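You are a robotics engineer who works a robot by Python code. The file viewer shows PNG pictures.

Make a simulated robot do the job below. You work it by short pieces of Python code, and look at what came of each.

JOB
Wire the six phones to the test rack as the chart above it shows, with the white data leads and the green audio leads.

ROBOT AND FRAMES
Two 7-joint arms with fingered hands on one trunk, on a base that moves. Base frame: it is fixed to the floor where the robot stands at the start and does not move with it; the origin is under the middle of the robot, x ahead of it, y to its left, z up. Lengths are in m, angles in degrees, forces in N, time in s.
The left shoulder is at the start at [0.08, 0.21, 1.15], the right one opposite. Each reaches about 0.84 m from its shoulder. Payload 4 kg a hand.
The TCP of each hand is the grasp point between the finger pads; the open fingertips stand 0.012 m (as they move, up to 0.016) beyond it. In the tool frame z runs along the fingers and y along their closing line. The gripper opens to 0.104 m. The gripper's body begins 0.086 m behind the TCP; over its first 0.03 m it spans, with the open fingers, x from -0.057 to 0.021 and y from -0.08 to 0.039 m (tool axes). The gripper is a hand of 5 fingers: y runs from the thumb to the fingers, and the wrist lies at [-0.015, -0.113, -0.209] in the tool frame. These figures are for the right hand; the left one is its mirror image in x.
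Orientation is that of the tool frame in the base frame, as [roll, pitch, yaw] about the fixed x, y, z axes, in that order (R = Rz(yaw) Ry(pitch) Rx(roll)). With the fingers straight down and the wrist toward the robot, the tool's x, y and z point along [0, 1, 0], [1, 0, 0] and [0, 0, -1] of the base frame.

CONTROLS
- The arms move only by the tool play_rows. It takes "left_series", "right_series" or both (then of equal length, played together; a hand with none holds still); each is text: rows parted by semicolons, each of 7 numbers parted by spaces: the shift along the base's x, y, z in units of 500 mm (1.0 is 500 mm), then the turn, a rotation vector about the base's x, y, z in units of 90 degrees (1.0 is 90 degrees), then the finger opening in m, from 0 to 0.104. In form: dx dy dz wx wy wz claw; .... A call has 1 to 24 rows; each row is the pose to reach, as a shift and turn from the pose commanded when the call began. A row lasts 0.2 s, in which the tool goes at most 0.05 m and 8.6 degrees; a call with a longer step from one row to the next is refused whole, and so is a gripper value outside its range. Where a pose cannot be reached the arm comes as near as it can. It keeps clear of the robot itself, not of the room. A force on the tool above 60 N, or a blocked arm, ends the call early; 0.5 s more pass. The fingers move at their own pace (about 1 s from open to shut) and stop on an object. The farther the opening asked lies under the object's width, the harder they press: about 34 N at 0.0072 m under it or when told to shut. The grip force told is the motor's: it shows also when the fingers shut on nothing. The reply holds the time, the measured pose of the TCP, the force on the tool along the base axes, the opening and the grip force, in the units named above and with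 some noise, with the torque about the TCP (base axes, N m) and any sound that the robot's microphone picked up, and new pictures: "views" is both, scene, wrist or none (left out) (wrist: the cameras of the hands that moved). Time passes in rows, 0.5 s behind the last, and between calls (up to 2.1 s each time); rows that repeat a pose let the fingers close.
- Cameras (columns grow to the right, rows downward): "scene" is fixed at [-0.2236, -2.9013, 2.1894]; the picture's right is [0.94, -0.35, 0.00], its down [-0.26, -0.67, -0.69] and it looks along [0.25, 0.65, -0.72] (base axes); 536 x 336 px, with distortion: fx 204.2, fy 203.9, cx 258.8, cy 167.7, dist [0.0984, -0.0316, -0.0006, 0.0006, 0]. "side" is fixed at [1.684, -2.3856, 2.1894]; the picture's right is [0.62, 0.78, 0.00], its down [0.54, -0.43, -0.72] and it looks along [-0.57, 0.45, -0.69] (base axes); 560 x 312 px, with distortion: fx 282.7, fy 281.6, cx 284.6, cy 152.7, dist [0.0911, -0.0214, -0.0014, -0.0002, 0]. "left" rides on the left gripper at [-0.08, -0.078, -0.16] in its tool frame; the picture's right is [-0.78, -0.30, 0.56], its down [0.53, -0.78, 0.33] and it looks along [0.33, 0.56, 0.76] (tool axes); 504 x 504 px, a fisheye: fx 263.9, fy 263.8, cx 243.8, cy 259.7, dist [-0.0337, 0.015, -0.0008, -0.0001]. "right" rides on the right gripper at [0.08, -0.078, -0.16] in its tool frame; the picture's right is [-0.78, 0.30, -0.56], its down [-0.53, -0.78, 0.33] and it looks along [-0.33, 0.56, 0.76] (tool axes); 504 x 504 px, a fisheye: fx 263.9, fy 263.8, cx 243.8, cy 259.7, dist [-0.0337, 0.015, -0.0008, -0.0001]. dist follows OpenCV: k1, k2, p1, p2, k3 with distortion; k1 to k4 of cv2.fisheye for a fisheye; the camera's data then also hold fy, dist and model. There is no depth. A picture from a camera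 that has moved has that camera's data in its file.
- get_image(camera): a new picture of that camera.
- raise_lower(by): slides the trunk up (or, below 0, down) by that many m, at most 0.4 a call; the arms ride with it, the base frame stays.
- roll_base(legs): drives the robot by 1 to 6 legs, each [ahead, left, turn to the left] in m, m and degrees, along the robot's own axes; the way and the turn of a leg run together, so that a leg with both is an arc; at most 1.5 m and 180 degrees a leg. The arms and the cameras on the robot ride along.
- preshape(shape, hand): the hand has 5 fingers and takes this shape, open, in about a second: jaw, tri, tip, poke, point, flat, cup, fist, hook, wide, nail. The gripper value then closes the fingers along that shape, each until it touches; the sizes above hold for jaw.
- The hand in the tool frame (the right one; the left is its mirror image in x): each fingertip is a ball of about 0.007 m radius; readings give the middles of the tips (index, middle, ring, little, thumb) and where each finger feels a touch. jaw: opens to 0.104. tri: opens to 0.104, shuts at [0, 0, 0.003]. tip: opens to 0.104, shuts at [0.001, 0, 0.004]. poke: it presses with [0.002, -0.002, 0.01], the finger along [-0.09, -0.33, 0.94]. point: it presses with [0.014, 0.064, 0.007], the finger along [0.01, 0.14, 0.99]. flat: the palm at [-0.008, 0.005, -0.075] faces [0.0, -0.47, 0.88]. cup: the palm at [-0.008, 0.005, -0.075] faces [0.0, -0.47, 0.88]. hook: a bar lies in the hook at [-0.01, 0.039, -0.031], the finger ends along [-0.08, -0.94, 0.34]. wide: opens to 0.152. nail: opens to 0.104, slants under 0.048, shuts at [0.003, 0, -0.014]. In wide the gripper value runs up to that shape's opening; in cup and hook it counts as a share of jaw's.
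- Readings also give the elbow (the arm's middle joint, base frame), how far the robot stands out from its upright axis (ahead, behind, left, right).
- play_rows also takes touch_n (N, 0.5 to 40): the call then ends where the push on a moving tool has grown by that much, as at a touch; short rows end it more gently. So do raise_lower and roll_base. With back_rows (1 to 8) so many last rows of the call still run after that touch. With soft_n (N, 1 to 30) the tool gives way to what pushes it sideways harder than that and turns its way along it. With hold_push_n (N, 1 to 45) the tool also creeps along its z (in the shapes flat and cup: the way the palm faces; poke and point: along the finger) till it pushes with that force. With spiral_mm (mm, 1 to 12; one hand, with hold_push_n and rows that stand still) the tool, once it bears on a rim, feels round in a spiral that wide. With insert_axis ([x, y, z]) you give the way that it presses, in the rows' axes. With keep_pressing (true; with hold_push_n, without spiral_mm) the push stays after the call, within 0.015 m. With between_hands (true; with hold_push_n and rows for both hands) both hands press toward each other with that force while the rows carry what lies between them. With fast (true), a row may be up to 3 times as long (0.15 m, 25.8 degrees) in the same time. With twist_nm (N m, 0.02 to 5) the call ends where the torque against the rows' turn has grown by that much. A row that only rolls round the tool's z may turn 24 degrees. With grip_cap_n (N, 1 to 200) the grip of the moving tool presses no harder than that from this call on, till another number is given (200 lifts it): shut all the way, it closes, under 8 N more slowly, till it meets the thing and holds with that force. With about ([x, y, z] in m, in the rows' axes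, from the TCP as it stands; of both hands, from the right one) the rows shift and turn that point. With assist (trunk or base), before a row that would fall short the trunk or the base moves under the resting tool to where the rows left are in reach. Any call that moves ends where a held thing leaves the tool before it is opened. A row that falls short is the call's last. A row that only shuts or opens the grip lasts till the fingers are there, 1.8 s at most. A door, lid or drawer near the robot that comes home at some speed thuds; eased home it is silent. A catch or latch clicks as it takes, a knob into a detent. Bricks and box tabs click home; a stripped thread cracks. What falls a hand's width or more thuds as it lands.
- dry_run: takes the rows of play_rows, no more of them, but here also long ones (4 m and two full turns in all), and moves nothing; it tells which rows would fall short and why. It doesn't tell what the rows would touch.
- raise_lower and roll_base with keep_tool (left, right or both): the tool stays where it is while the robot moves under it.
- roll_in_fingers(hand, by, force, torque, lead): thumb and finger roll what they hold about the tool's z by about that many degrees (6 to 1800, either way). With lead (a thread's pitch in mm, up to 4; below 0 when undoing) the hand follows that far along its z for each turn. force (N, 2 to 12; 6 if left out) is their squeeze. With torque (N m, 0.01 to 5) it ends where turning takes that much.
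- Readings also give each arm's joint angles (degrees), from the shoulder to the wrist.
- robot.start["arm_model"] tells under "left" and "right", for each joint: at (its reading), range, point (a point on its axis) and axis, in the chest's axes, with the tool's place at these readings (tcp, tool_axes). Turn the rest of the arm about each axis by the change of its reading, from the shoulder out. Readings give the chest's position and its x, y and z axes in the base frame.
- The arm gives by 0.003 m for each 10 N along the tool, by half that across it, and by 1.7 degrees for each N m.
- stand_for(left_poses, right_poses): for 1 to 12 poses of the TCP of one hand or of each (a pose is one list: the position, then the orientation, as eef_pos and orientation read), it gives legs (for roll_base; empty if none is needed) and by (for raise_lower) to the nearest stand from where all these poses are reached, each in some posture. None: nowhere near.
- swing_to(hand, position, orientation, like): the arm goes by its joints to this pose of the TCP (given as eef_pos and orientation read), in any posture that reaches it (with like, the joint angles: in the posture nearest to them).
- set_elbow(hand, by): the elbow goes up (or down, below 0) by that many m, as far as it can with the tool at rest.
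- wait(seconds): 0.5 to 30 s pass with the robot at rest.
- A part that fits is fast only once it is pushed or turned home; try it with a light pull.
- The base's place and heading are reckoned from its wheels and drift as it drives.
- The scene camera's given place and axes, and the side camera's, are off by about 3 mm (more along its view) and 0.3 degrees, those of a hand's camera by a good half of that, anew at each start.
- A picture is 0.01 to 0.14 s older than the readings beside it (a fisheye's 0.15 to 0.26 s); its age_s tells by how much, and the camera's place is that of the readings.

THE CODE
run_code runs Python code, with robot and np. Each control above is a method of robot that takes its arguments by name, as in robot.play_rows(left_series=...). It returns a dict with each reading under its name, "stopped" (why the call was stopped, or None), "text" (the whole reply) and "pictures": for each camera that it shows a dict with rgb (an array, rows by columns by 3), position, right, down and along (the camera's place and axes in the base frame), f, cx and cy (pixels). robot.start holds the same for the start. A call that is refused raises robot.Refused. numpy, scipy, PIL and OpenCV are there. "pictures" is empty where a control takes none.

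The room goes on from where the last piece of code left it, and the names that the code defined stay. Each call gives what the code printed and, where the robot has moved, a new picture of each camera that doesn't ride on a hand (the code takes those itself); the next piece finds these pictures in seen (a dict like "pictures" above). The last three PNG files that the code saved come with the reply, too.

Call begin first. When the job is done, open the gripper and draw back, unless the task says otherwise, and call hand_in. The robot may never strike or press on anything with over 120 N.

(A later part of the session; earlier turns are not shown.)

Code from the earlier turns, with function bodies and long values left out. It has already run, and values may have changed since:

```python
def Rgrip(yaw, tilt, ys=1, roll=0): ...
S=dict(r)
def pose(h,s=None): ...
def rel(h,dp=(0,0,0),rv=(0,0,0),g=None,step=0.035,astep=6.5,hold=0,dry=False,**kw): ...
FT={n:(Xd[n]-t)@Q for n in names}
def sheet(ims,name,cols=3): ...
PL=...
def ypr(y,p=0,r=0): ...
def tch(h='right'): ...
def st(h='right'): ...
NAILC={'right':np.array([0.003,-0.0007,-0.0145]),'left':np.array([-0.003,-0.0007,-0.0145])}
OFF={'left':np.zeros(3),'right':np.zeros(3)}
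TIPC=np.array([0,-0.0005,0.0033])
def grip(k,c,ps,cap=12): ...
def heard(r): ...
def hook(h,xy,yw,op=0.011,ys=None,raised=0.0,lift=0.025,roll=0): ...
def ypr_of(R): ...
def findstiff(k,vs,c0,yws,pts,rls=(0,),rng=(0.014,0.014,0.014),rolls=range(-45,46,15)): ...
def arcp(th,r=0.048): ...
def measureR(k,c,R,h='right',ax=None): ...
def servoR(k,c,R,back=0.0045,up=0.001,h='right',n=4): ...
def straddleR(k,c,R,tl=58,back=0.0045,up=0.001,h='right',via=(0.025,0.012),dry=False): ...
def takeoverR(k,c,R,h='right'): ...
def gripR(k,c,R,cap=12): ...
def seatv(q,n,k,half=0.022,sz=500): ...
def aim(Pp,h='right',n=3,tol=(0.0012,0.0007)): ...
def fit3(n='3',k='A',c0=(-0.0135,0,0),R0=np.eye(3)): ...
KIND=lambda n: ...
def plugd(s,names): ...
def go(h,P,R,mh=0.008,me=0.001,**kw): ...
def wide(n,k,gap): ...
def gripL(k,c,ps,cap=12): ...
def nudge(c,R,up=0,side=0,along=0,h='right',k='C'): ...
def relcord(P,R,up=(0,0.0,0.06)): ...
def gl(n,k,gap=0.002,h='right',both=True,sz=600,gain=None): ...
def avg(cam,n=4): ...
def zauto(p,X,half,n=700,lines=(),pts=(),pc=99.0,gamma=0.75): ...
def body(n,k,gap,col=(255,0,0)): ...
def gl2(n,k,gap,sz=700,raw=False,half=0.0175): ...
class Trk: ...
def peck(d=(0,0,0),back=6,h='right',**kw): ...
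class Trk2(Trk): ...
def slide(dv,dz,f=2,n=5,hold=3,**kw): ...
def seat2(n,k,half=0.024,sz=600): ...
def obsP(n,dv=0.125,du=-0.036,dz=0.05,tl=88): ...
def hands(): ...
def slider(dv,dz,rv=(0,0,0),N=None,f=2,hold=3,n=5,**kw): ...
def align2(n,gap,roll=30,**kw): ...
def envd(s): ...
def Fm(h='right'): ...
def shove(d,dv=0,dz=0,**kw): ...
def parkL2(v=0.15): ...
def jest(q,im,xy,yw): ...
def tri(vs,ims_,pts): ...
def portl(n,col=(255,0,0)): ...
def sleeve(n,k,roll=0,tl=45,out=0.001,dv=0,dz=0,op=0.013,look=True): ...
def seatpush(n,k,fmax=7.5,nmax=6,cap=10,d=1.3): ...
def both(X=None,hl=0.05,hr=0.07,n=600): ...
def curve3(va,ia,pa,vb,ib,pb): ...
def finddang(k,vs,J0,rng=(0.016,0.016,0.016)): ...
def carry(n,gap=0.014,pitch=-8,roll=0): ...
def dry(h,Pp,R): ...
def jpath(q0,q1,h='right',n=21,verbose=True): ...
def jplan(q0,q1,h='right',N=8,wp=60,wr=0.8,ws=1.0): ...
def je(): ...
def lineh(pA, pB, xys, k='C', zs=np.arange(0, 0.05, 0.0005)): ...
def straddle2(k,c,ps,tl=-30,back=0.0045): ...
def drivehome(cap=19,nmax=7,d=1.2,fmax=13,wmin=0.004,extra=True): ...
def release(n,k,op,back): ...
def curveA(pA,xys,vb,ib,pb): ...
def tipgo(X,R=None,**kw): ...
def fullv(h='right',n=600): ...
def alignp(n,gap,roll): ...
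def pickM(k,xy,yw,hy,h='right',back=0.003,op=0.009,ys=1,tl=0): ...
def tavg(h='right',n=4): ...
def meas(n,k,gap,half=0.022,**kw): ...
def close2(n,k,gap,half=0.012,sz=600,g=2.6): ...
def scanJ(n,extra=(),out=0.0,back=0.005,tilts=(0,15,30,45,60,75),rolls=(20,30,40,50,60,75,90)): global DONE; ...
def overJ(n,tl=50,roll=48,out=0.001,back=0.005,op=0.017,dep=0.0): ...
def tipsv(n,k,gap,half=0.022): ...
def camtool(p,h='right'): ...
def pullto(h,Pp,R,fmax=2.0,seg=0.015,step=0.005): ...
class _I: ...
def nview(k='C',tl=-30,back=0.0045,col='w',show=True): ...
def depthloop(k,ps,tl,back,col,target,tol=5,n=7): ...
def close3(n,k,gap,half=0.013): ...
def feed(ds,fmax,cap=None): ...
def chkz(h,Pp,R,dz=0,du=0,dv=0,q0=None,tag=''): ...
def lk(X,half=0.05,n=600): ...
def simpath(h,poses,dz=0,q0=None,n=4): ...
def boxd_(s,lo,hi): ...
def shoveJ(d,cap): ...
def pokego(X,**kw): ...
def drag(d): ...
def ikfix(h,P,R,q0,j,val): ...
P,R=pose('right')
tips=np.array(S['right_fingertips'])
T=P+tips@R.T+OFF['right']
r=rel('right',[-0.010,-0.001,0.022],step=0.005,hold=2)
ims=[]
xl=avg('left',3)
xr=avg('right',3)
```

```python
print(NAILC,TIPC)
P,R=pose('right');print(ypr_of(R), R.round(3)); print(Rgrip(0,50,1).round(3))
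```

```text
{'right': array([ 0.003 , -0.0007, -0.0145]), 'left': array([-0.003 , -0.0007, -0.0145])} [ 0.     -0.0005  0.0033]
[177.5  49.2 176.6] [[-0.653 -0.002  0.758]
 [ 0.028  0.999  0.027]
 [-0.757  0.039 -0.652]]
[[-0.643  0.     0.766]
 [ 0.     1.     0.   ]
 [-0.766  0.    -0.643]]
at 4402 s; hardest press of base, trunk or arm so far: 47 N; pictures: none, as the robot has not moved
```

```python
ims=[]
c3,R3=fit3('redC','C',c0=(-0.012,0.0012,-0.0005),R0=ypr(-7,3,0))
print((c3-FT['redC'])*1e3, 'rear', ((c3-R3[:,0]*PL['C']['L']/2-FT['redC'])*1e3).round(1))
sheet(ims,'a.png',2)
```

```text
True True
fit C c [0.8966 0.197  0.9606] ypr [-6.7 -6.6  2.6] score 39.1 inl 91 / 144
front face at [-0.2  1.   0. ] [-6.7 -6.6  2.6]
[-11.1483   2.3017  -1.2539] rear [-22.1   3.6  -2.5]
at 4403 s; hardest press of base, trunk or arm so far: 47 N; pictures: scene, side, a.png
```

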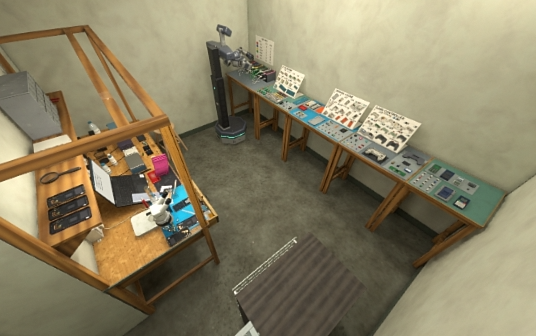

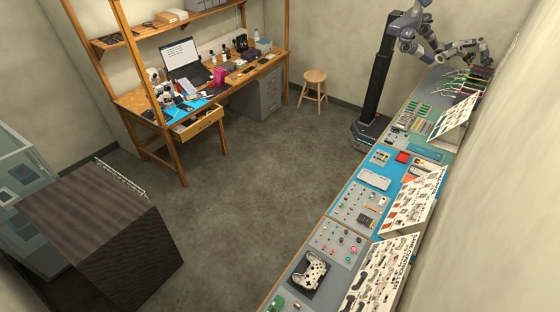

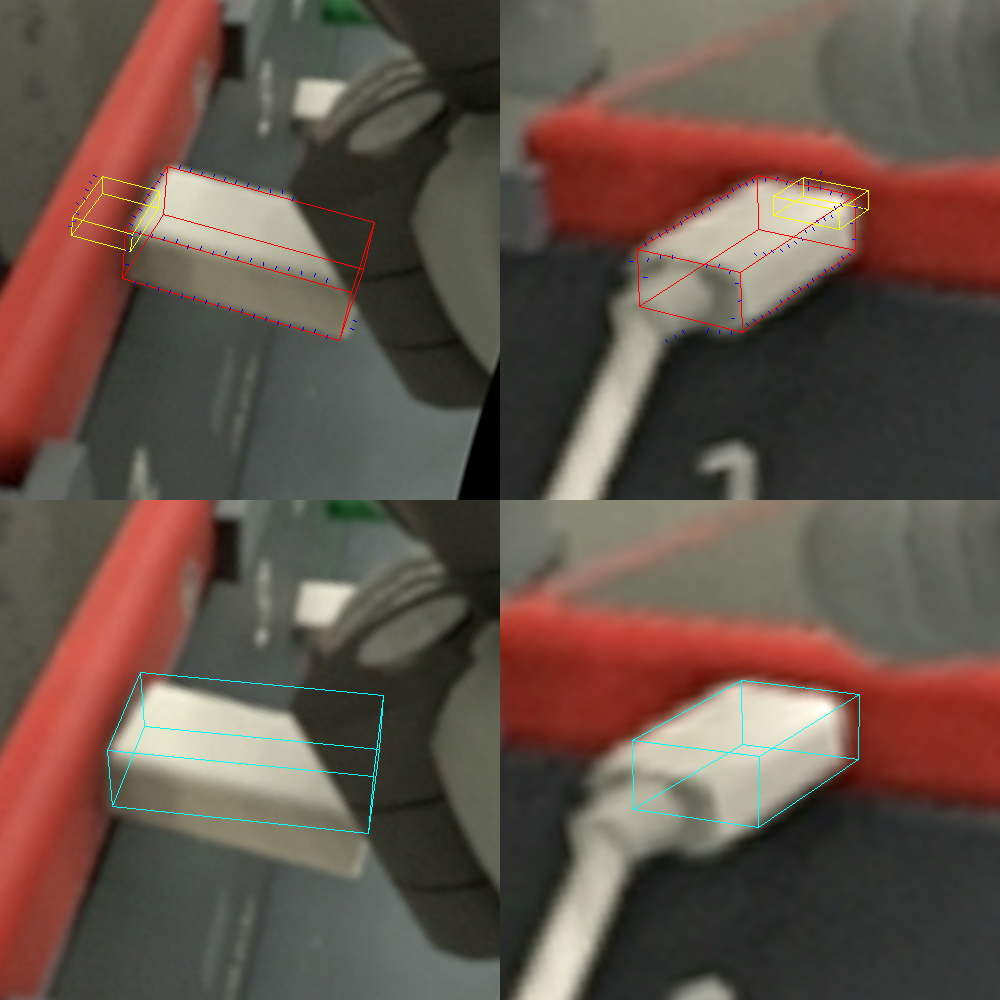

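```python
ims=[];n,k='redC','C'
sleeve('redC','C',roll=0,tl=48,out=0.001,dv=0.004,dz=-0.003,op=0.015)
sheet(ims,'a.png',2)
```

```text
clear right {'rack': 0.02, 'hand': 0.019}
  err [ 0.7 -1.8 -0.3] True
  clear right {'rack': 0.017}
  p [0.8904 0.1971 0.9525] F [ 0.5 -0.1  0.4] w 0.0162 gf 0.1 tips [0.0027, 0.0159, -0.0145] [0.002, -0.0151, -0.0149] touch None
  err [0.4 1.1 1.6] True
  err [-1.4  0.1 -0. ] True
  err [ 1.   0.4 -0.4] True
  p [0.8895 0.1975 0.9527] F [-0.2  0.4  0.4] w 0.0162 gf 0.2 tips [0.0027, 0.0159, -0.0145] [0.002, -0.0151, -0.0149] touch None
  hands 0.028
  reg True True
  p [0.8895 0.1975 0.9527] F [-0.1  0.2  0.5] w 0.0162 gf 0.1 tips [0.0027, 0.0159, -0.0145] [0.002, -0.0151, -0.0149] touch None
at 4410 s; hardest press of base, trunk or arm so far: 47 N; pictures: scene, side, a.png
```

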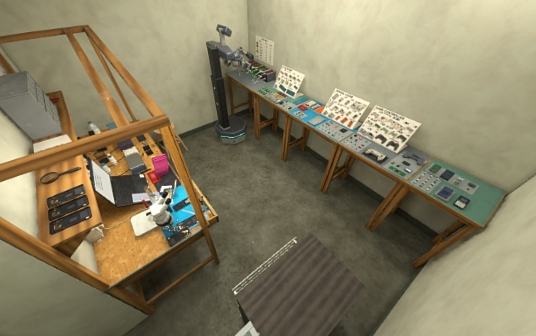

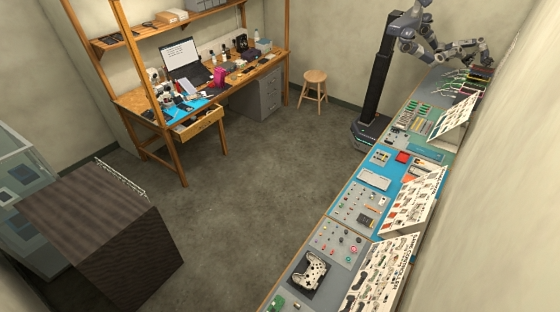

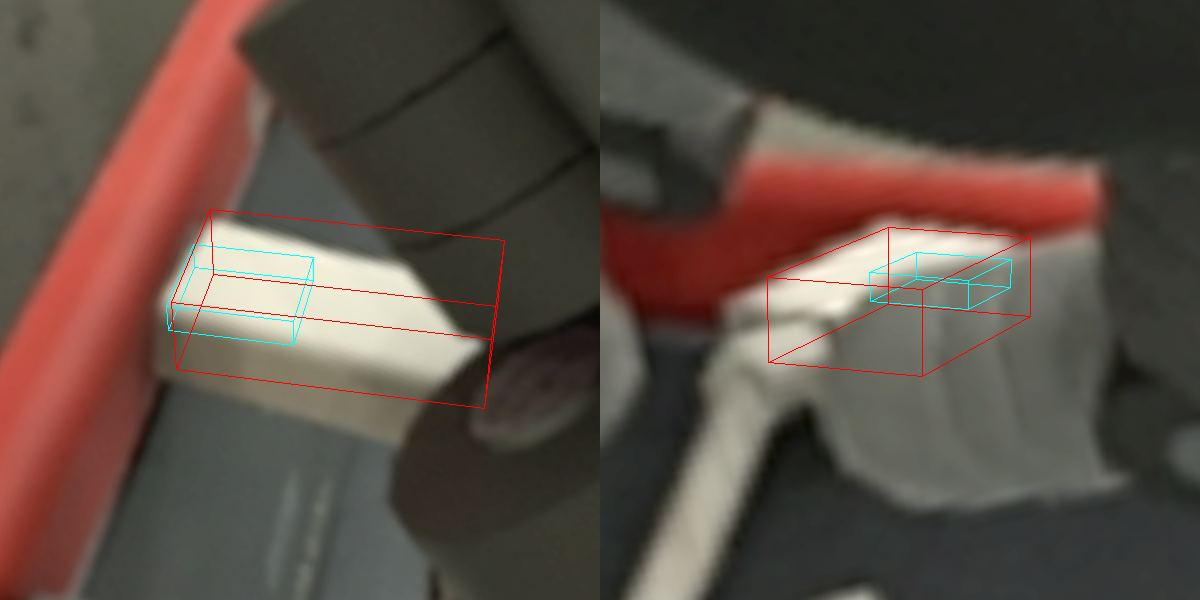

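```python
rel('right',[0,0,0.0012],step=0.001,hold=1)
rel('right',g=0,hold=4,grip_cap_n=5);st()
ims=[];gl2(n,k,-PL[k]['l'],half=0.022,sz=600);sheet(ims,'a.png',2)
```

```text
p [0.889  0.1981 0.9544] F [-0.5 -0.8  0.2] w 0.0001 gf 4.6 tips [0.0035, 0.0038, -0.013] [0.0032, -0.0129, -0.0138] touch [None, None, None, None, [-0.0012, -0.0077, -0.0062]]
  reg True True
  p [0.8889 0.1982 0.9544] F [-0.9 -2.1  0.1] w 0.0001 gf 4.9 tips [0.0035, 0.0038, -0.013] [0.0032, -0.0129, -0.0138] touch [None, None, None, None, [-0.0008, -0.0078, -0.007]]
at 4414 s; hardest press of base, trunk or arm so far: 47 N; pictures: scene, side, a.png
```

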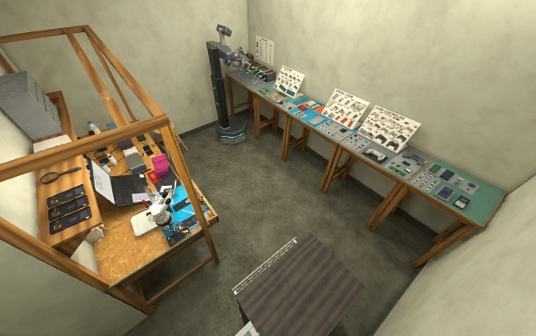

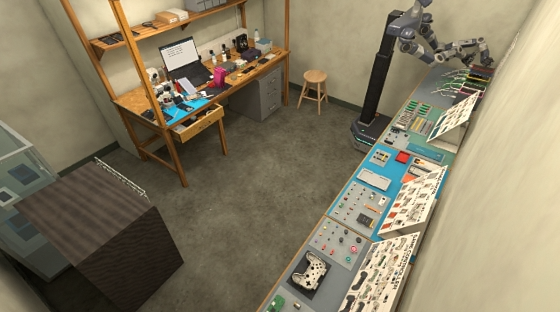

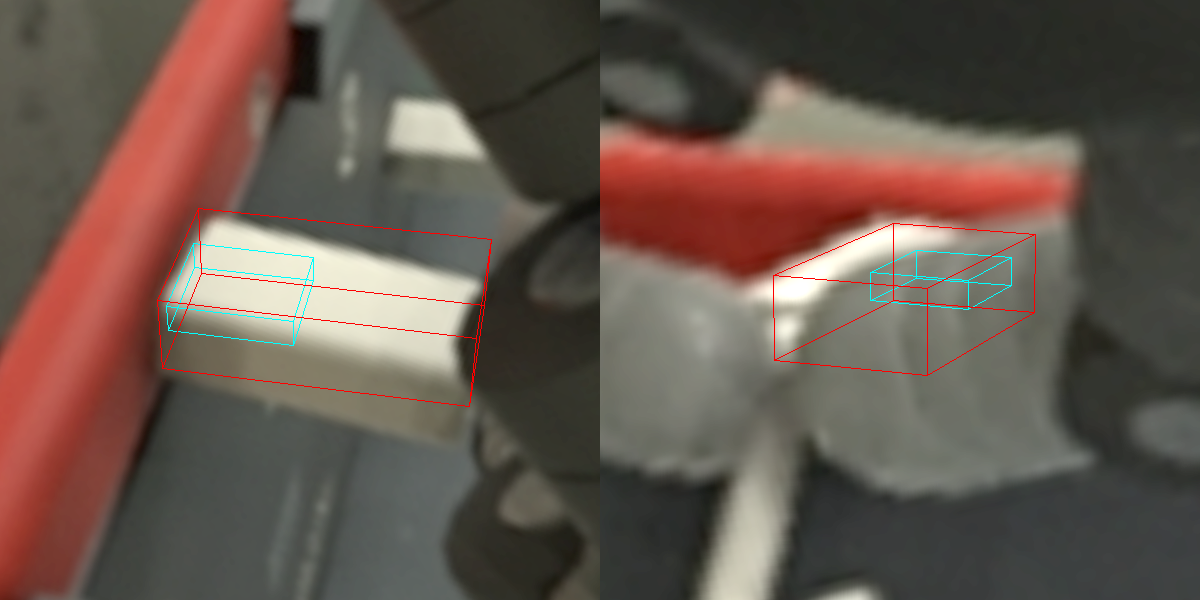

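```python
r=rel('right',[0,-0.003,0.0],step=0.0006,hold=3);st();print(r['stopped'],heard(r))
ims=[];gl2(n,k,-PL[k]['l'],half=0.022,sz=600);sheet(ims,'a.png',2)
```

```text
p [0.8886 0.1941 0.9539] F [-0.5 -0.7  0.1] w 0.0001 gf 3.2 tips [0.0039, 0.0041, -0.0143] [0.0016, -0.0137, -0.0148] touch [[-0.0011, 0.0049, -0.0081], None, None, None, [-0.003, -0.0077, -0.0072]]
None False
  reg True True
  p [0.8886 0.1943 0.9539] F [-0.5 -1.   0.3] w 0.0001 gf 2.8 tips [0.0039, 0.0041, -0.0143] [0.0016, -0.0137, -0.0148] touch [[-0.0019, 0.0051, -0.0072], None, None, None, [-0.0016, -0.0074, -0.0075]]
at 4417 s; hardest press of base, trunk or arm so far: 47 N; pictures: scene, side, a.png
```

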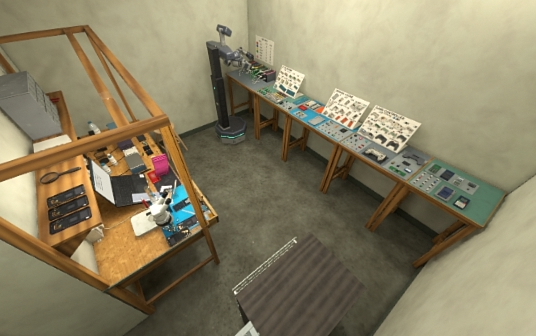

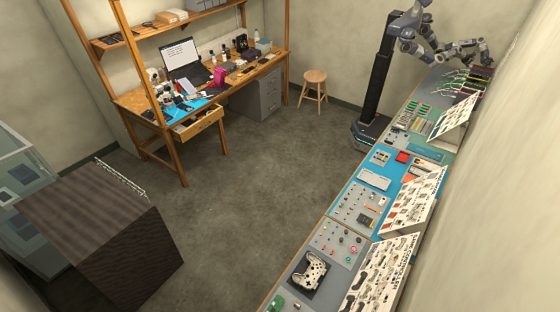

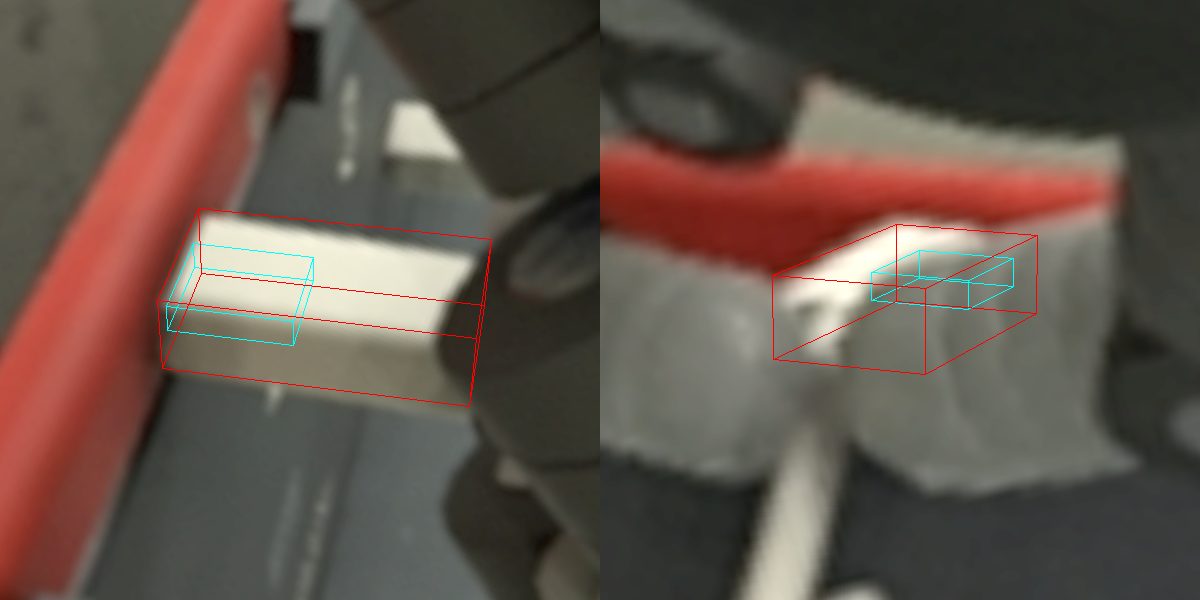

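```python
r=rel('right',[0.0005,0,0.0015],step=0.0006,hold=3);st();print(r['stopped'],heard(r))
for i in range(3):
    r=shove(1.0)
    if heard(r) or Fm()[0]<-6 or np.abs(Fm()[1:]).max()>2.5 or r['stopped']: break
st()
ims=[];gl2(n,k,-PL[k]['l'],half=0.022,sz=600);sheet(ims,'a.png',2)
```

```text
p [0.8905 0.1941 0.9567] F [-1.7 -0.2 -0.4] w 0.0001 gf 2.8 tips [0.0039, 0.0041, -0.0143] [0.0029, -0.0135, -0.0135] touch [[-0.0014, 0.0053, -0.0078], None, None, None, [-0.0004, -0.0078, -0.0066]]
None False
  shove 1.0 F [-3.3 -1.  -0.1] w 0.0001 gf 5.1  [[-0.0001, 0.0038, -0.0079], [-0.001, -0.0067, -0.0056]]
  shove 1.0 F [-3.5 -1.4  0.1] w 0.0001 gf 5.0  [[0.0001, 0.0021, -0.0085], [-0.0012, -0.0093, -0.007]]
  shove 1.0 F [-4.4 -0.7  0.2] w 0.0001 gf 4.9  [[0.0001, 0.0038, -0.0075], [-0.0009, -0.0092, -0.0067]]
  p [0.8908 0.1935 0.9568] F [-4.4 -0.7  0.2] w 0.0001 gf 4.9 tips [0.0053, 0.0019, -0.0133] [0.0029, -0.0135, -0.0135] touch [[0.0001, 0.0038, -0.0075], None, None, None, [-0.0009, -0.0092, -0.0067]]
  reg True True
  p [0.8909 0.1934 0.9567] F [-4.5 -0.8 -0.2] w 0.0001 gf 5.3 tips [0.0053, 0.0019, -0.0133] [0.0029, -0.0135, -0.0135] touch [[-0.0002, 0.0044, -0.0081], None, None, None, [-0.0022, -0.0095, -0.0066]]
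at 4423 s; hardest press of base, trunk or arm so far: 47 N; pictures: scene, side, a.png
```

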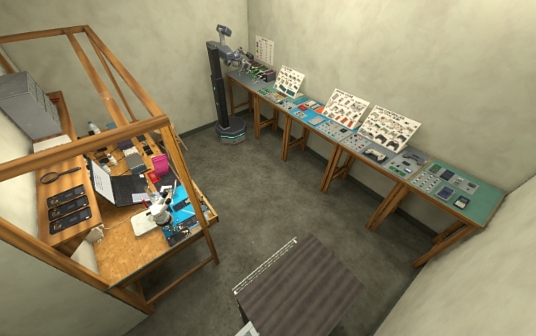

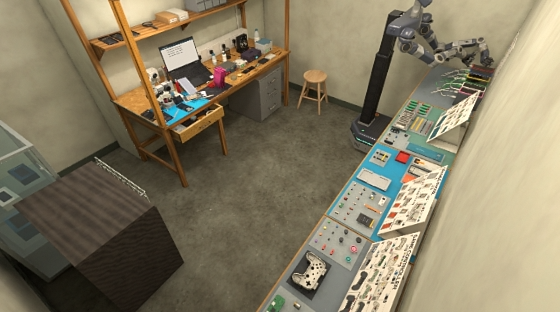

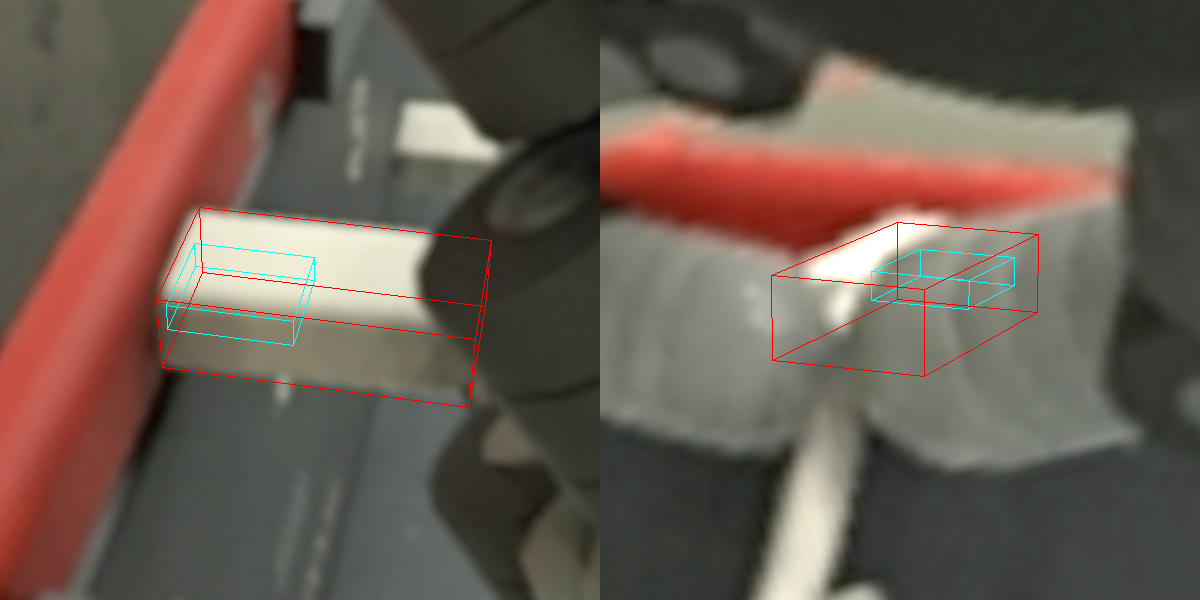

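```python
for i in range(5):
    r=shove(0.8,grip_cap_n=8)
    if heard(r) or Fm()[0]<-7.8 or np.abs(Fm()[1:]).max()>2.5 or r['stopped']: break
st()
ims=[];gl2(n,k,-PL[k]['l'],half=0.022,sz=600);sheet(ims,'a.png',2)
```

```text
shove 0.8 F [-4.  -2.  -0.2] w 0.0001 gf 7.8  [[-0.0011, -0.0081, -0.0074]]
  shove 0.8 F [-4.6 -2.7 -0.2] w 0.0001 gf 7.6  [[-0.0011, -0.0072, -0.0073]]
  p [0.8923 0.1947 0.9571] F [-4.6 -2.7 -0.2] w 0.0001 gf 7.6 tips [0.0068, 0.0019, -0.0153] [0.0039, -0.0136, -0.0148] touch [None, None, None, None, [-0.0011, -0.0072, -0.0073]]
  reg True True
  p [0.8923 0.1948 0.9571] F [-5.  -2.7 -0.5] w 0.0001 gf 8.0 tips [0.0068, 0.0019, -0.0153] [0.0039, -0.0136, -0.0148] touch [None, None, None, None, [-0.0005, -0.0078, -0.0067]]
at 4426 s; hardest press of base, trunk or arm so far: 47 N; pictures: scene, side, a.png
```

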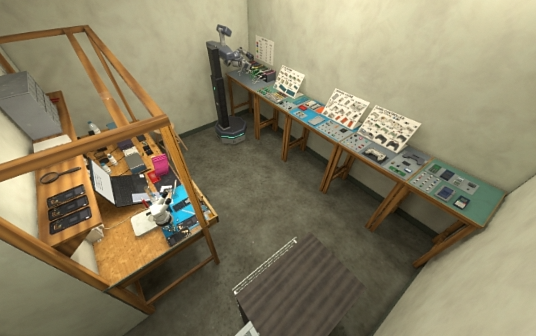

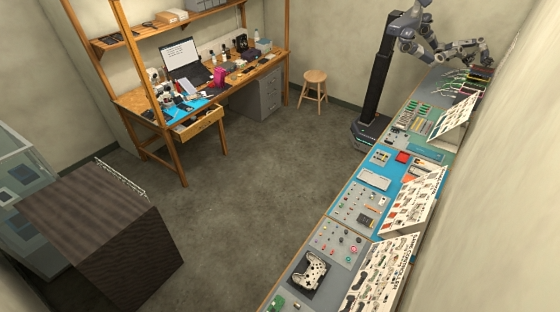

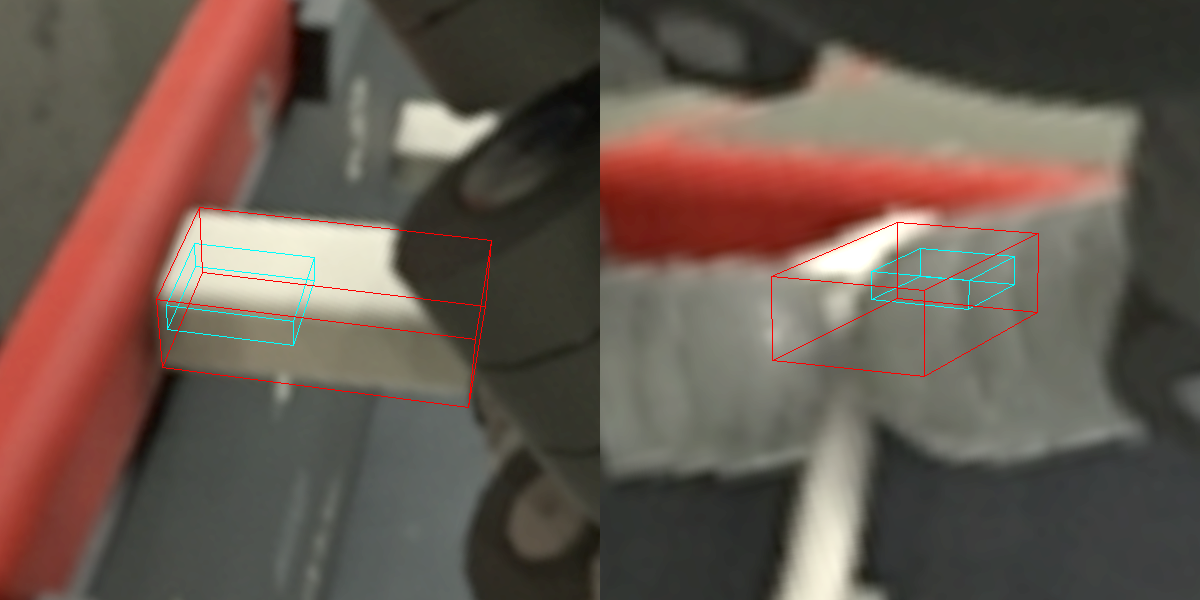

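```python
r=rel('right',[-0.004,-0.0005,0],step=0.001,hold=2);st();print(r['stopped'])
r=rel('right',[0,0,0],g=0.019,hold=3);st();print(r['stopped'])
ims=[];gl2(n,k,-PL[k]['l'],half=0.022,sz=600)
c3,R3=fit3('redC','C',c0=(-0.0112,0,0),R0=ypr(0,0,0))
print((c3-FT['redC'])*1e3, 'rear', ((c3-R3[:,0]*PL['C']['L']/2-FT['redC'])*1e3).round(1))
sheet(ims[:4],'a.png',2)
```

```text
p [0.8908 0.1934 0.9561] F [ 0.4 -0.5  0.1] w 0.0001 gf 8.4 tips [0.0068, 0.0019, -0.0153] [0.0039, -0.0136, -0.0148] touch [None, None, None, None, [-0.001, -0.0078, -0.0063]]
None
  p [0.8918 0.1944 0.9547] F [ 0.4 -0.   0.2] w 0.0197 gf 0.1 tips [0.0027, 0.0174, -0.0126] [0.0033, -0.017, -0.0152] touch None
None
  reg True True
  p [0.8918 0.1944 0.9547] F [ 0.2 -0.1 -0. ] w 0.0197 gf 0.1 tips [0.0027, 0.0174, -0.0126] [0.0033, -0.017, -0.0152] touch None
True True
fit C c [0.8967 0.1954 0.9624] ypr [ 2.1 -0.8 -1.9] score 31.1 inl 66 / 92
front face at [0.1 1.1 0.7] [ 2.1 -0.8 -1.9]
[-10.9987   0.6625   0.5219] rear [-22.1   0.2   0.4]
at 4431 s; hardest press of base, trunk or arm so far: 47 N; pictures: scene, side, a.png
```

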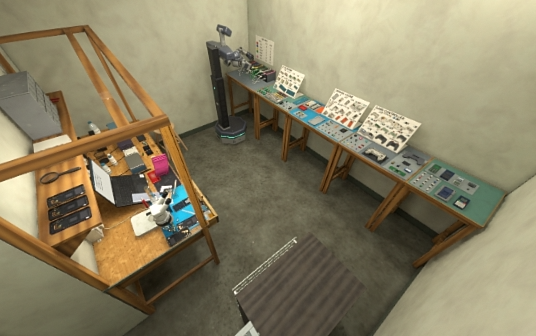

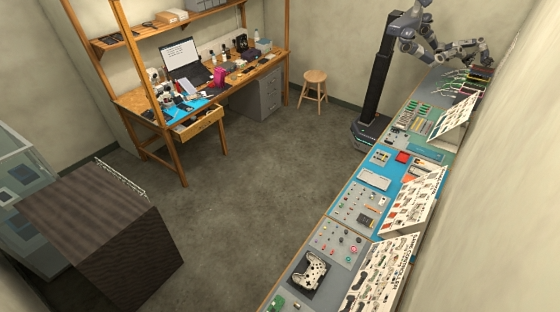

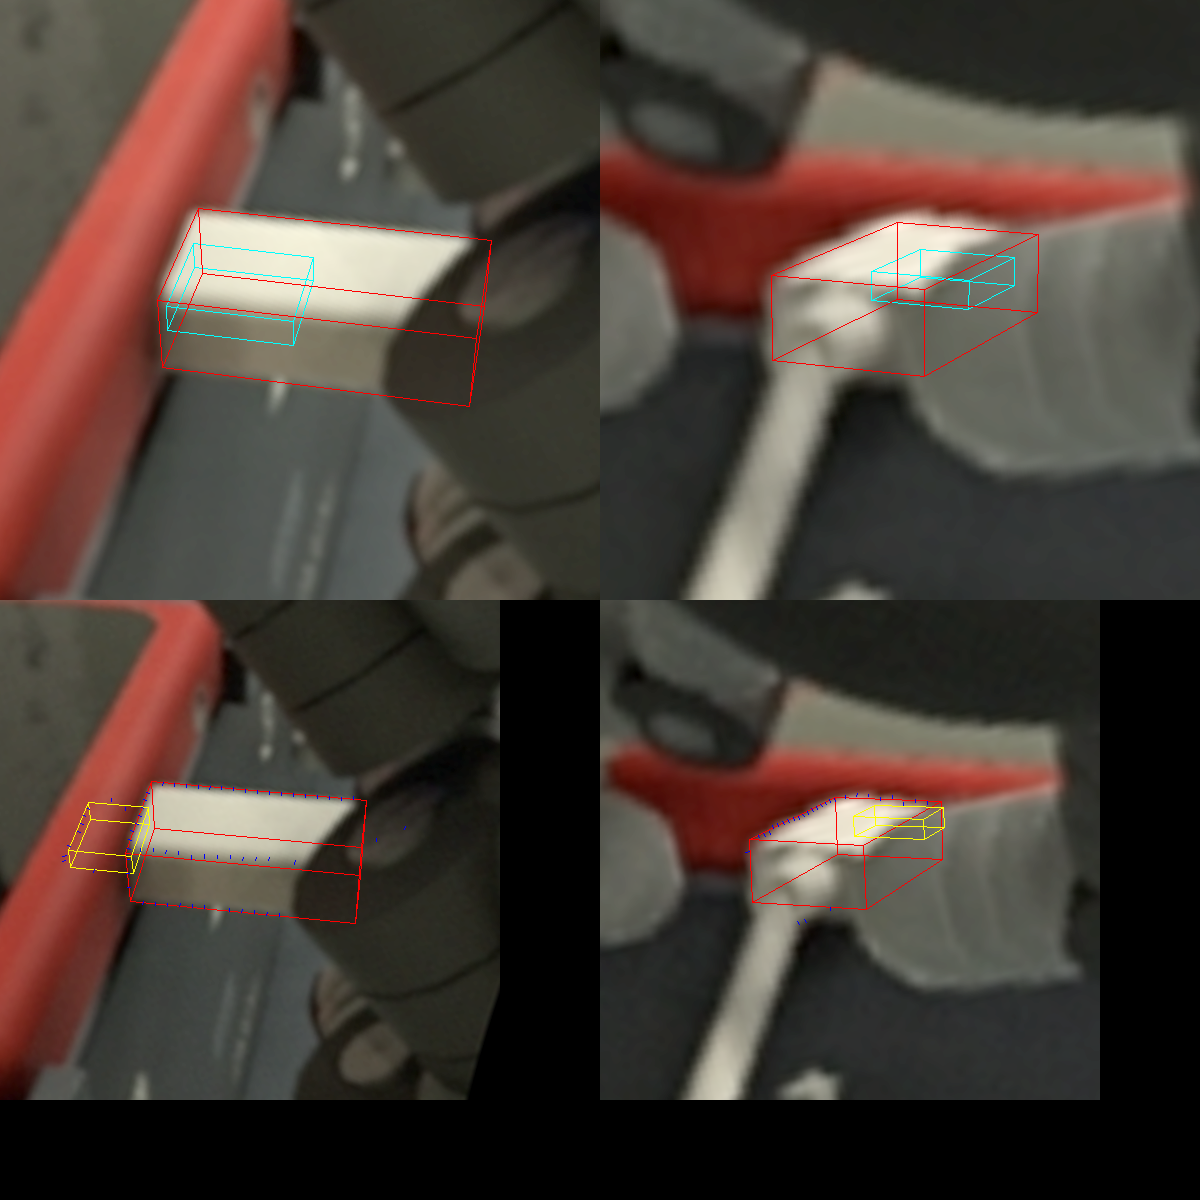

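```python
Pc=FT['redC']+[-0.0165,0.0007,0.0012]
rel('right',[0.005,0,0.001],g=0.021,step=0.002,hold=1)
p=aim(Pc,n=4);st();print(hands())
P_,R_=p['tool'][0],p['tool'][1]
T=P_+np.array(S['right_fingertips'])@R_.T;print(((T[[0,4]]-FT['redC'])*1e3).round(1))
ims=[]
xl=avg('left',3);xr=avg('right',3)
for x in (xl,xr):
    ims.append(zauto(x,FT['redC']+[-0.012,0,0],0.028,700,lines=body('redC','C',-PL['C']['l'],(0,255,255)),pts=list(T[[0,4]])))
sheet(ims,'a.png',2)
```

```text
err [ 8.9  0.7 -1.9] True
  err [0.2 0.5 0.1] True
  p [0.9038 0.1946 0.9559] F [-0.3 -0.3 -0.2] w 0.021 gf 0.0 tips [0.0025, 0.0179, -0.0128] [0.003, -0.0186, -0.0145] touch None
0.025
[[-15.1  18.8   0.3]
 [-16.7 -17.7   1.1]]
at 4435 s; hardest press of base, trunk or arm so far: 47 N; pictures: scene, side, a.png
```

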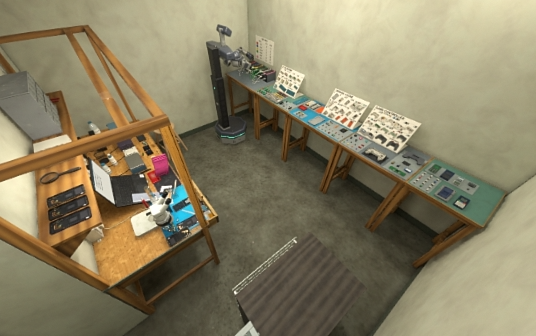

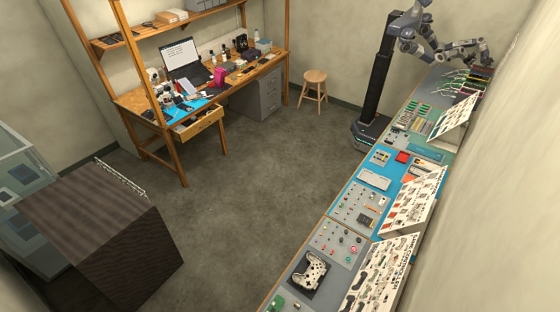

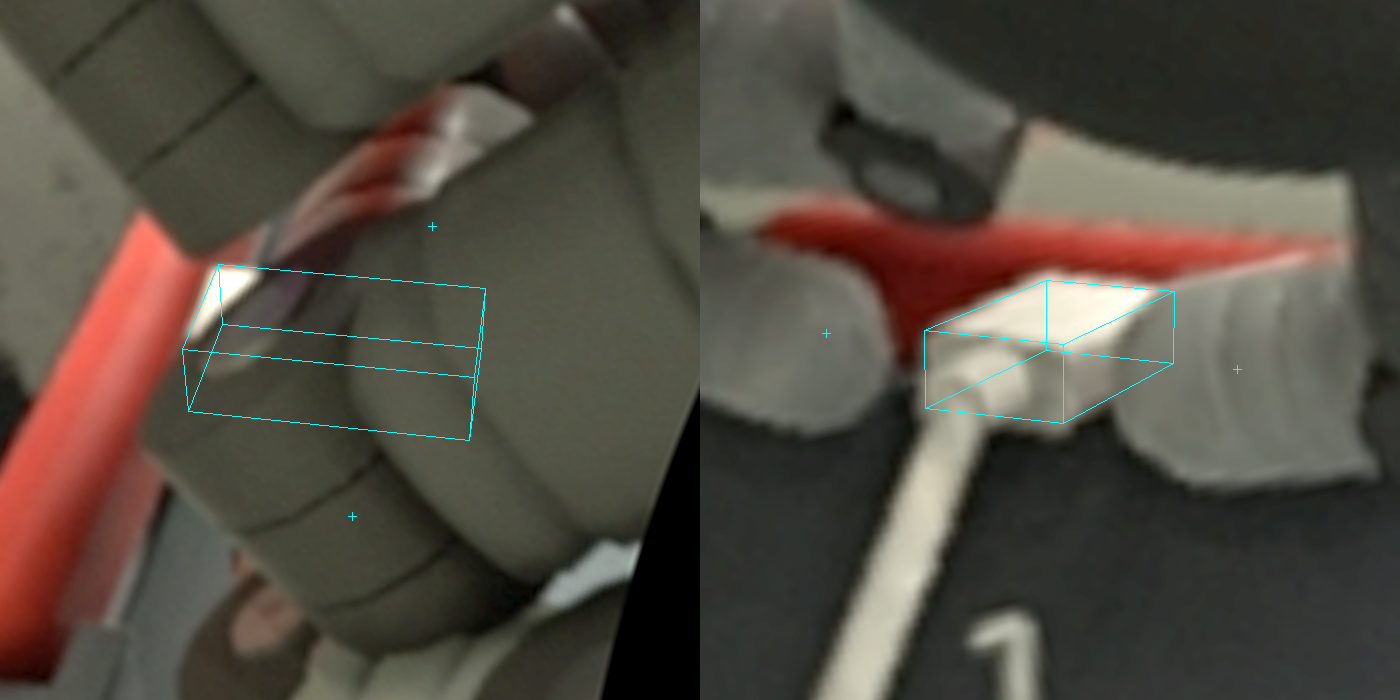

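```python
rel('right',[-0.0005,0,0.0005],step=0.001,hold=1)
r=rel('right',g=0,hold=4,grip_cap_n=5);st();print(r['stopped'])
if S['right_grip_width']>0.008:
    r=rel('right',hold=3,grip_cap_n=10);st();print(r['stopped'])
ims=[];gl2(n,k,-PL[k]['l'],half=0.024,sz=600);sheet(ims,'a.png',2)
```

```text
p [0.9032 0.1952 0.9555] F [-0.5 -0.1 -0.1] w 0.008 gf 5.4 tips [0.0045, 0.0096, -0.0131] [0.0024, -0.0142, -0.0147] touch [[0.002, 0.0051, -0.0113], None, None, None, [0.0023, -0.0081, -0.0147]]
None
  reg True True
  p [0.9032 0.1952 0.9555] F [-0.6  0.7 -0. ] w 0.0079 gf 5.2 tips [0.0045, 0.0096, -0.0131] [0.0033, -0.0126, -0.0146] touch [[0.0026, 0.0057, -0.0113], None, None, None, [0.0015, -0.0084, -0.0153]]
at 4438 s; hardest press of base, trunk or arm so far: 47 N; pictures: scene, side, a.png
```

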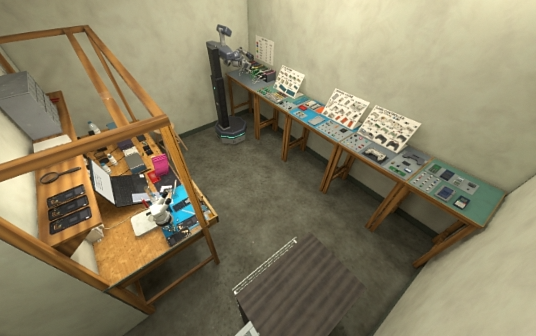

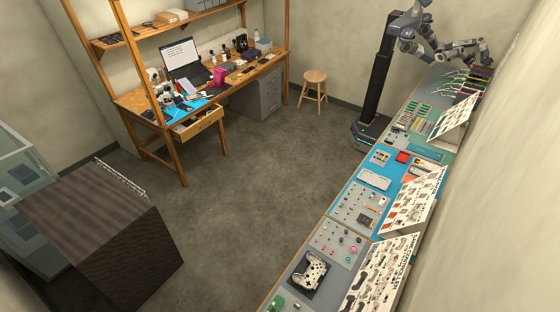

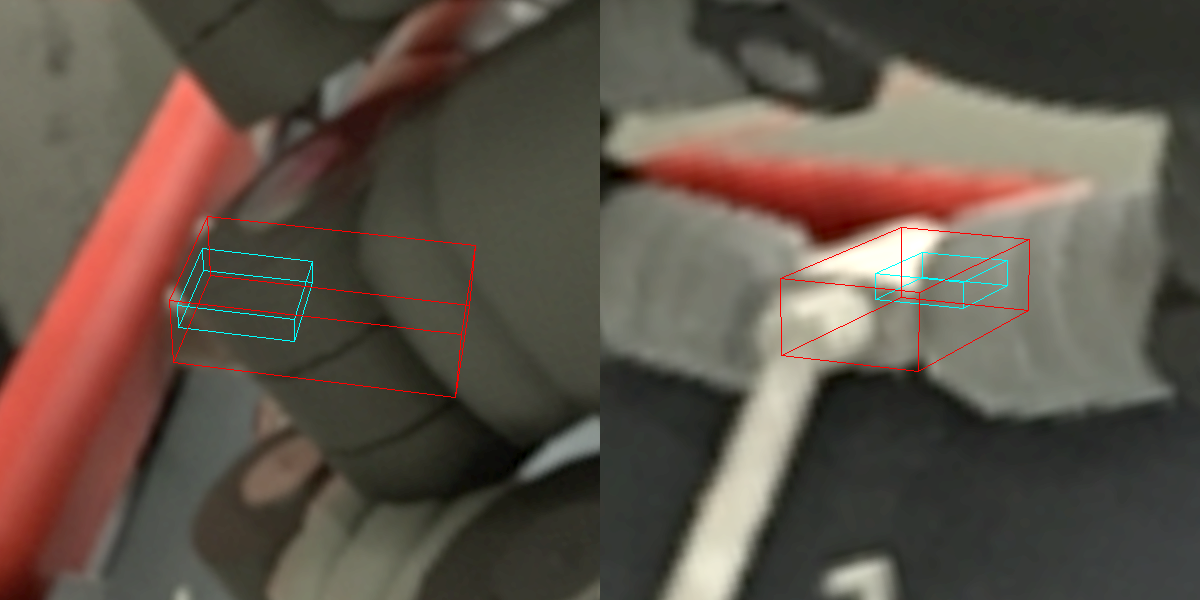

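```python
r=rel('right',hold=3,grip_cap_n=12);st();print(r['stopped'])
def zc(i):
    R=pose('right')[1];t=tch('right')[i]
    return None if t is None else ((R@(np.array(t)-np.array(S['right_fingertips'][i])))*1e3).round(1)
print(zc(0),zc(4))
for i in range(5):
    F=Fm()
    r=shove(1.0,float(np.clip(F[1]*0.25,-0.4,0.4)) if abs(F[1])>0.9 else 0,0)
    print('   ',zc(0),zc(4),S['right_fingertips'][0],S['right_fingertips'][4])
    if heard(r) or Fm()[0]<-7.3 or np.abs(Fm()[1:]).max()>2.2 or r['stopped'] or S['right_grip_width']<0.006: break
st()
ims=[];gl2(n,k,-PL[k]['l'],half=0.024,sz=600);sheet(ims,'a.png',2)
```

```text
p [0.9032 0.1953 0.9556] F [-0.5  0.3  0.1] w 0.0068 gf 12.2 tips [0.0029, 0.0098, -0.0131] [0.0033, -0.0126, -0.0146] touch [[0.0001, 0.0056, -0.0102], None, None, None, [0.0014, -0.0076, -0.012]]
None
[ 4.  -4.2  0.1] [ 3.2  5.  -0.3]
  shove 1.0 F [-2.8  0.7 -0.2] w 0.0068 gf 12.1  [[0.0011, 0.0044, -0.0106], [0.0011, -0.0082, -0.0098]]
    [ 3.1 -5.4 -0.3] [ 4.8  5.7 -2. ] [0.0029, 0.0098, -0.0131] [0.0028, -0.0139, -0.0147]
  shove 1.0 F [-4.   0.9 -0. ] w 0.0068 gf 12.1  [[0.0015, 0.0033, -0.0096], [0.0012, -0.0073, -0.0105]]
    [ 3.5 -6.5 -1.3] [ 4.2  6.6 -1.6] [0.0029, 0.0098, -0.0131] [0.0028, -0.0139, -0.0147]
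  shove 1.0 F [-4.2  0.1 -0.1] w 0.0068 gf 12.3  [[0.0011, 0.0038, -0.0095], [0.0001, -0.0074, -0.0106]]
    [ 4.3 -6.1 -0.4] [ 4.9  6.5 -0.7] [0.0037, 0.0099, -0.0129] [0.0028, -0.0139, -0.0147]
  shove 1.0 F [-5.6 -0.6 -0.1] w 0.0068 gf 12.3  [[0.0015, 0.004, -0.0097], [0.0011, -0.0074, -0.0113]]
    [ 3.8 -5.9 -0.5] [ 3.7  6.5 -1. ] [0.0037, 0.0099, -0.0129] [0.0028, -0.0139, -0.0147]
  shove 1.0 F [-8.  -1.1  0.2] w 0.0069 gf 12.1  [[0.0007, 0.0037, -0.0101], [0.0013, -0.0081, -0.0112]]
    [ 4.1 -6.2  0.3] [ 3.6  5.8 -1.2] [0.0037, 0.0099, -0.0129] [0.0028, -0.0139, -0.0147]
  p [0.9046 0.1952 0.9559] F [-8.  -1.1  0.2] w 0.0069 gf 12.1 tips [0.0037, 0.0099, -0.0129] [0.0028, -0.0139, -0.0147] touch [[0.0007, 0.0037, -0.0101], None, None, None, [0.0013, -0.0081, -0.0112]]
  reg True True
  p [0.9046 0.1952 0.9559] F [-7.7 -1.2  0.4] w 0.0069 gf 12.5 tips [0.0037, 0.0099, -0.0129] [0.0028, -0.0139, -0.0147] touch [[0.0002, 0.0043, -0.01], None, None, None, [0.0006, -0.0079, -0.0111]]
at 4446 s; hardest press of base, trunk or arm so far: 47 N; pictures: scene, side, a.png
```

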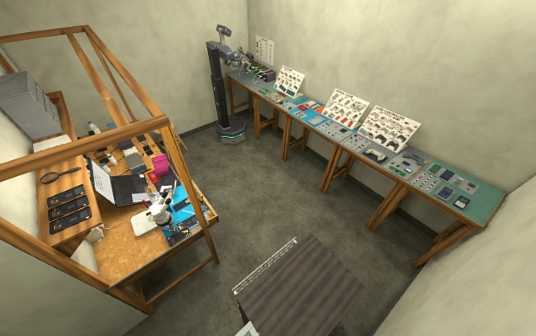

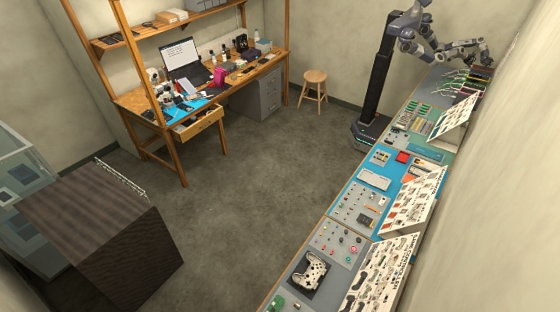

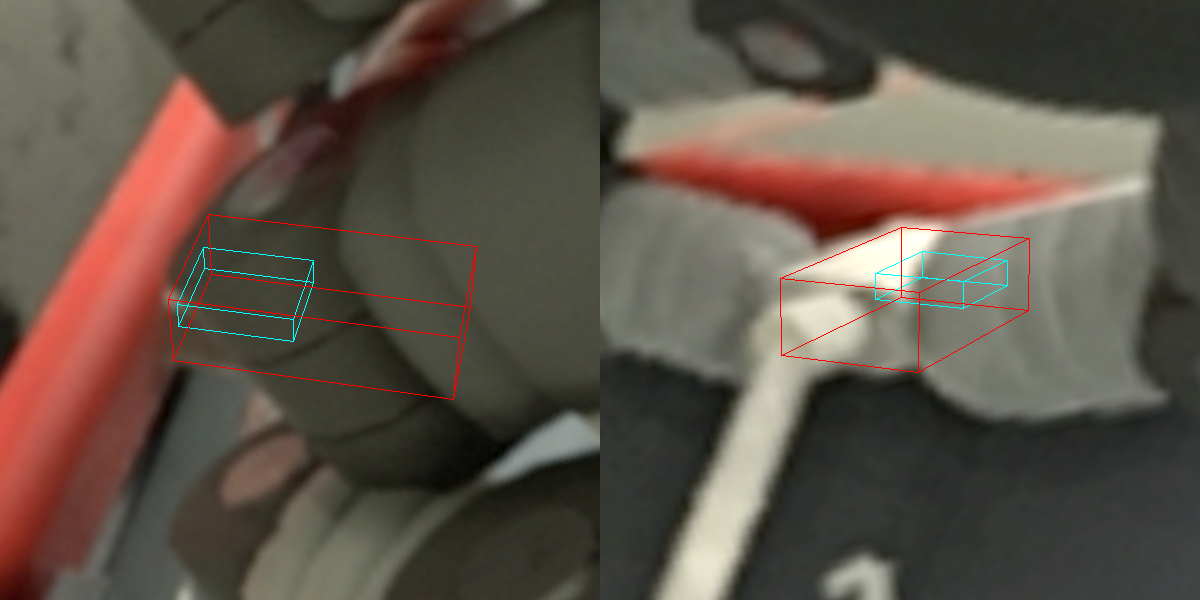

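```python
shove(-2.5,-0.3)
for i in range(7):
    r=shove(-0.8);print('     u',pose('right')[0][0].round(4))
    if Fm()[0]>1.9 or r['stopped'] or heard(r): break
st()
ims=[];gl2(n,k,-PL[k]['l'],half=0.024,sz=600);sheet(ims,'a.png',2)
```

```text
shove -2.5 F [-6.2 -1.4  0.2] w 0.0068 gf 12.5  [[0.0009, 0.0036, -0.0107], [0.001, -0.0083, -0.0108]]
  shove -0.8 F [-3.2  0.3 -0. ] w 0.0067 gf 12.0  [[-0.0001, 0.0044, -0.0091], [0.0005, -0.0084, -0.0125]]
     u 0.9035
  shove -0.8 F [-3.1 -0.1 -0.1] w 0.0068 gf 11.5  [[-0.0004, 0.0043, -0.0086], [0.0005, -0.0082, -0.0114]]
     u 0.9033
  shove -0.8 F [-1.5  0.7 -0. ] w 0.0068 gf 11.8  [[-0.0001, 0.0041, -0.0095], [0.0003, -0.0081, -0.0123]]
     u 0.9049
  shove -0.8 F [ 0.4 -0.   0. ] w 0.0067 gf 11.9  [[-0.0003, 0.0044, -0.0087], [-0.0001, -0.008, -0.0127]]
     u 0.9047
  shove -0.8 F [ 0.9 -0.   0.4] w 0.0067 gf 11.9  [[0.0, 0.0041, -0.0094], [0.0002, -0.0076, -0.0116]]
     u 0.9023
  shove -0.8 F [2.1 1.2 0.4] w 0.0067 gf 11.9  [[-0.0002, 0.0041, -0.0089], [0.0003, -0.0081, -0.0123]]
     u 0.903
  p [0.903  0.1958 0.9563] F [2.1 1.2 0.4] w 0.0067 gf 11.9 tips [0.0039, 0.0106, -0.0135] [0.0028, -0.0127, -0.0151] touch [[-0.0002, 0.0041, -0.0089], None, None, None, [0.0003, -0.0081, -0.0123]]
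  reg True True
  p [0.9029 0.1958 0.9563] F [1.9 1.3 0.1] w 0.0067 gf 11.7 tips [0.0039, 0.0106, -0.0135] [0.0028, -0.0127, -0.0151] touch [[-0.0003, 0.0036, -0.0092], None, None, None, [0.0001, -0.0076, -0.0127]]
at 4455 s; hardest press of base, trunk or arm so far: 47 N; pictures: scene, side, a.png
```

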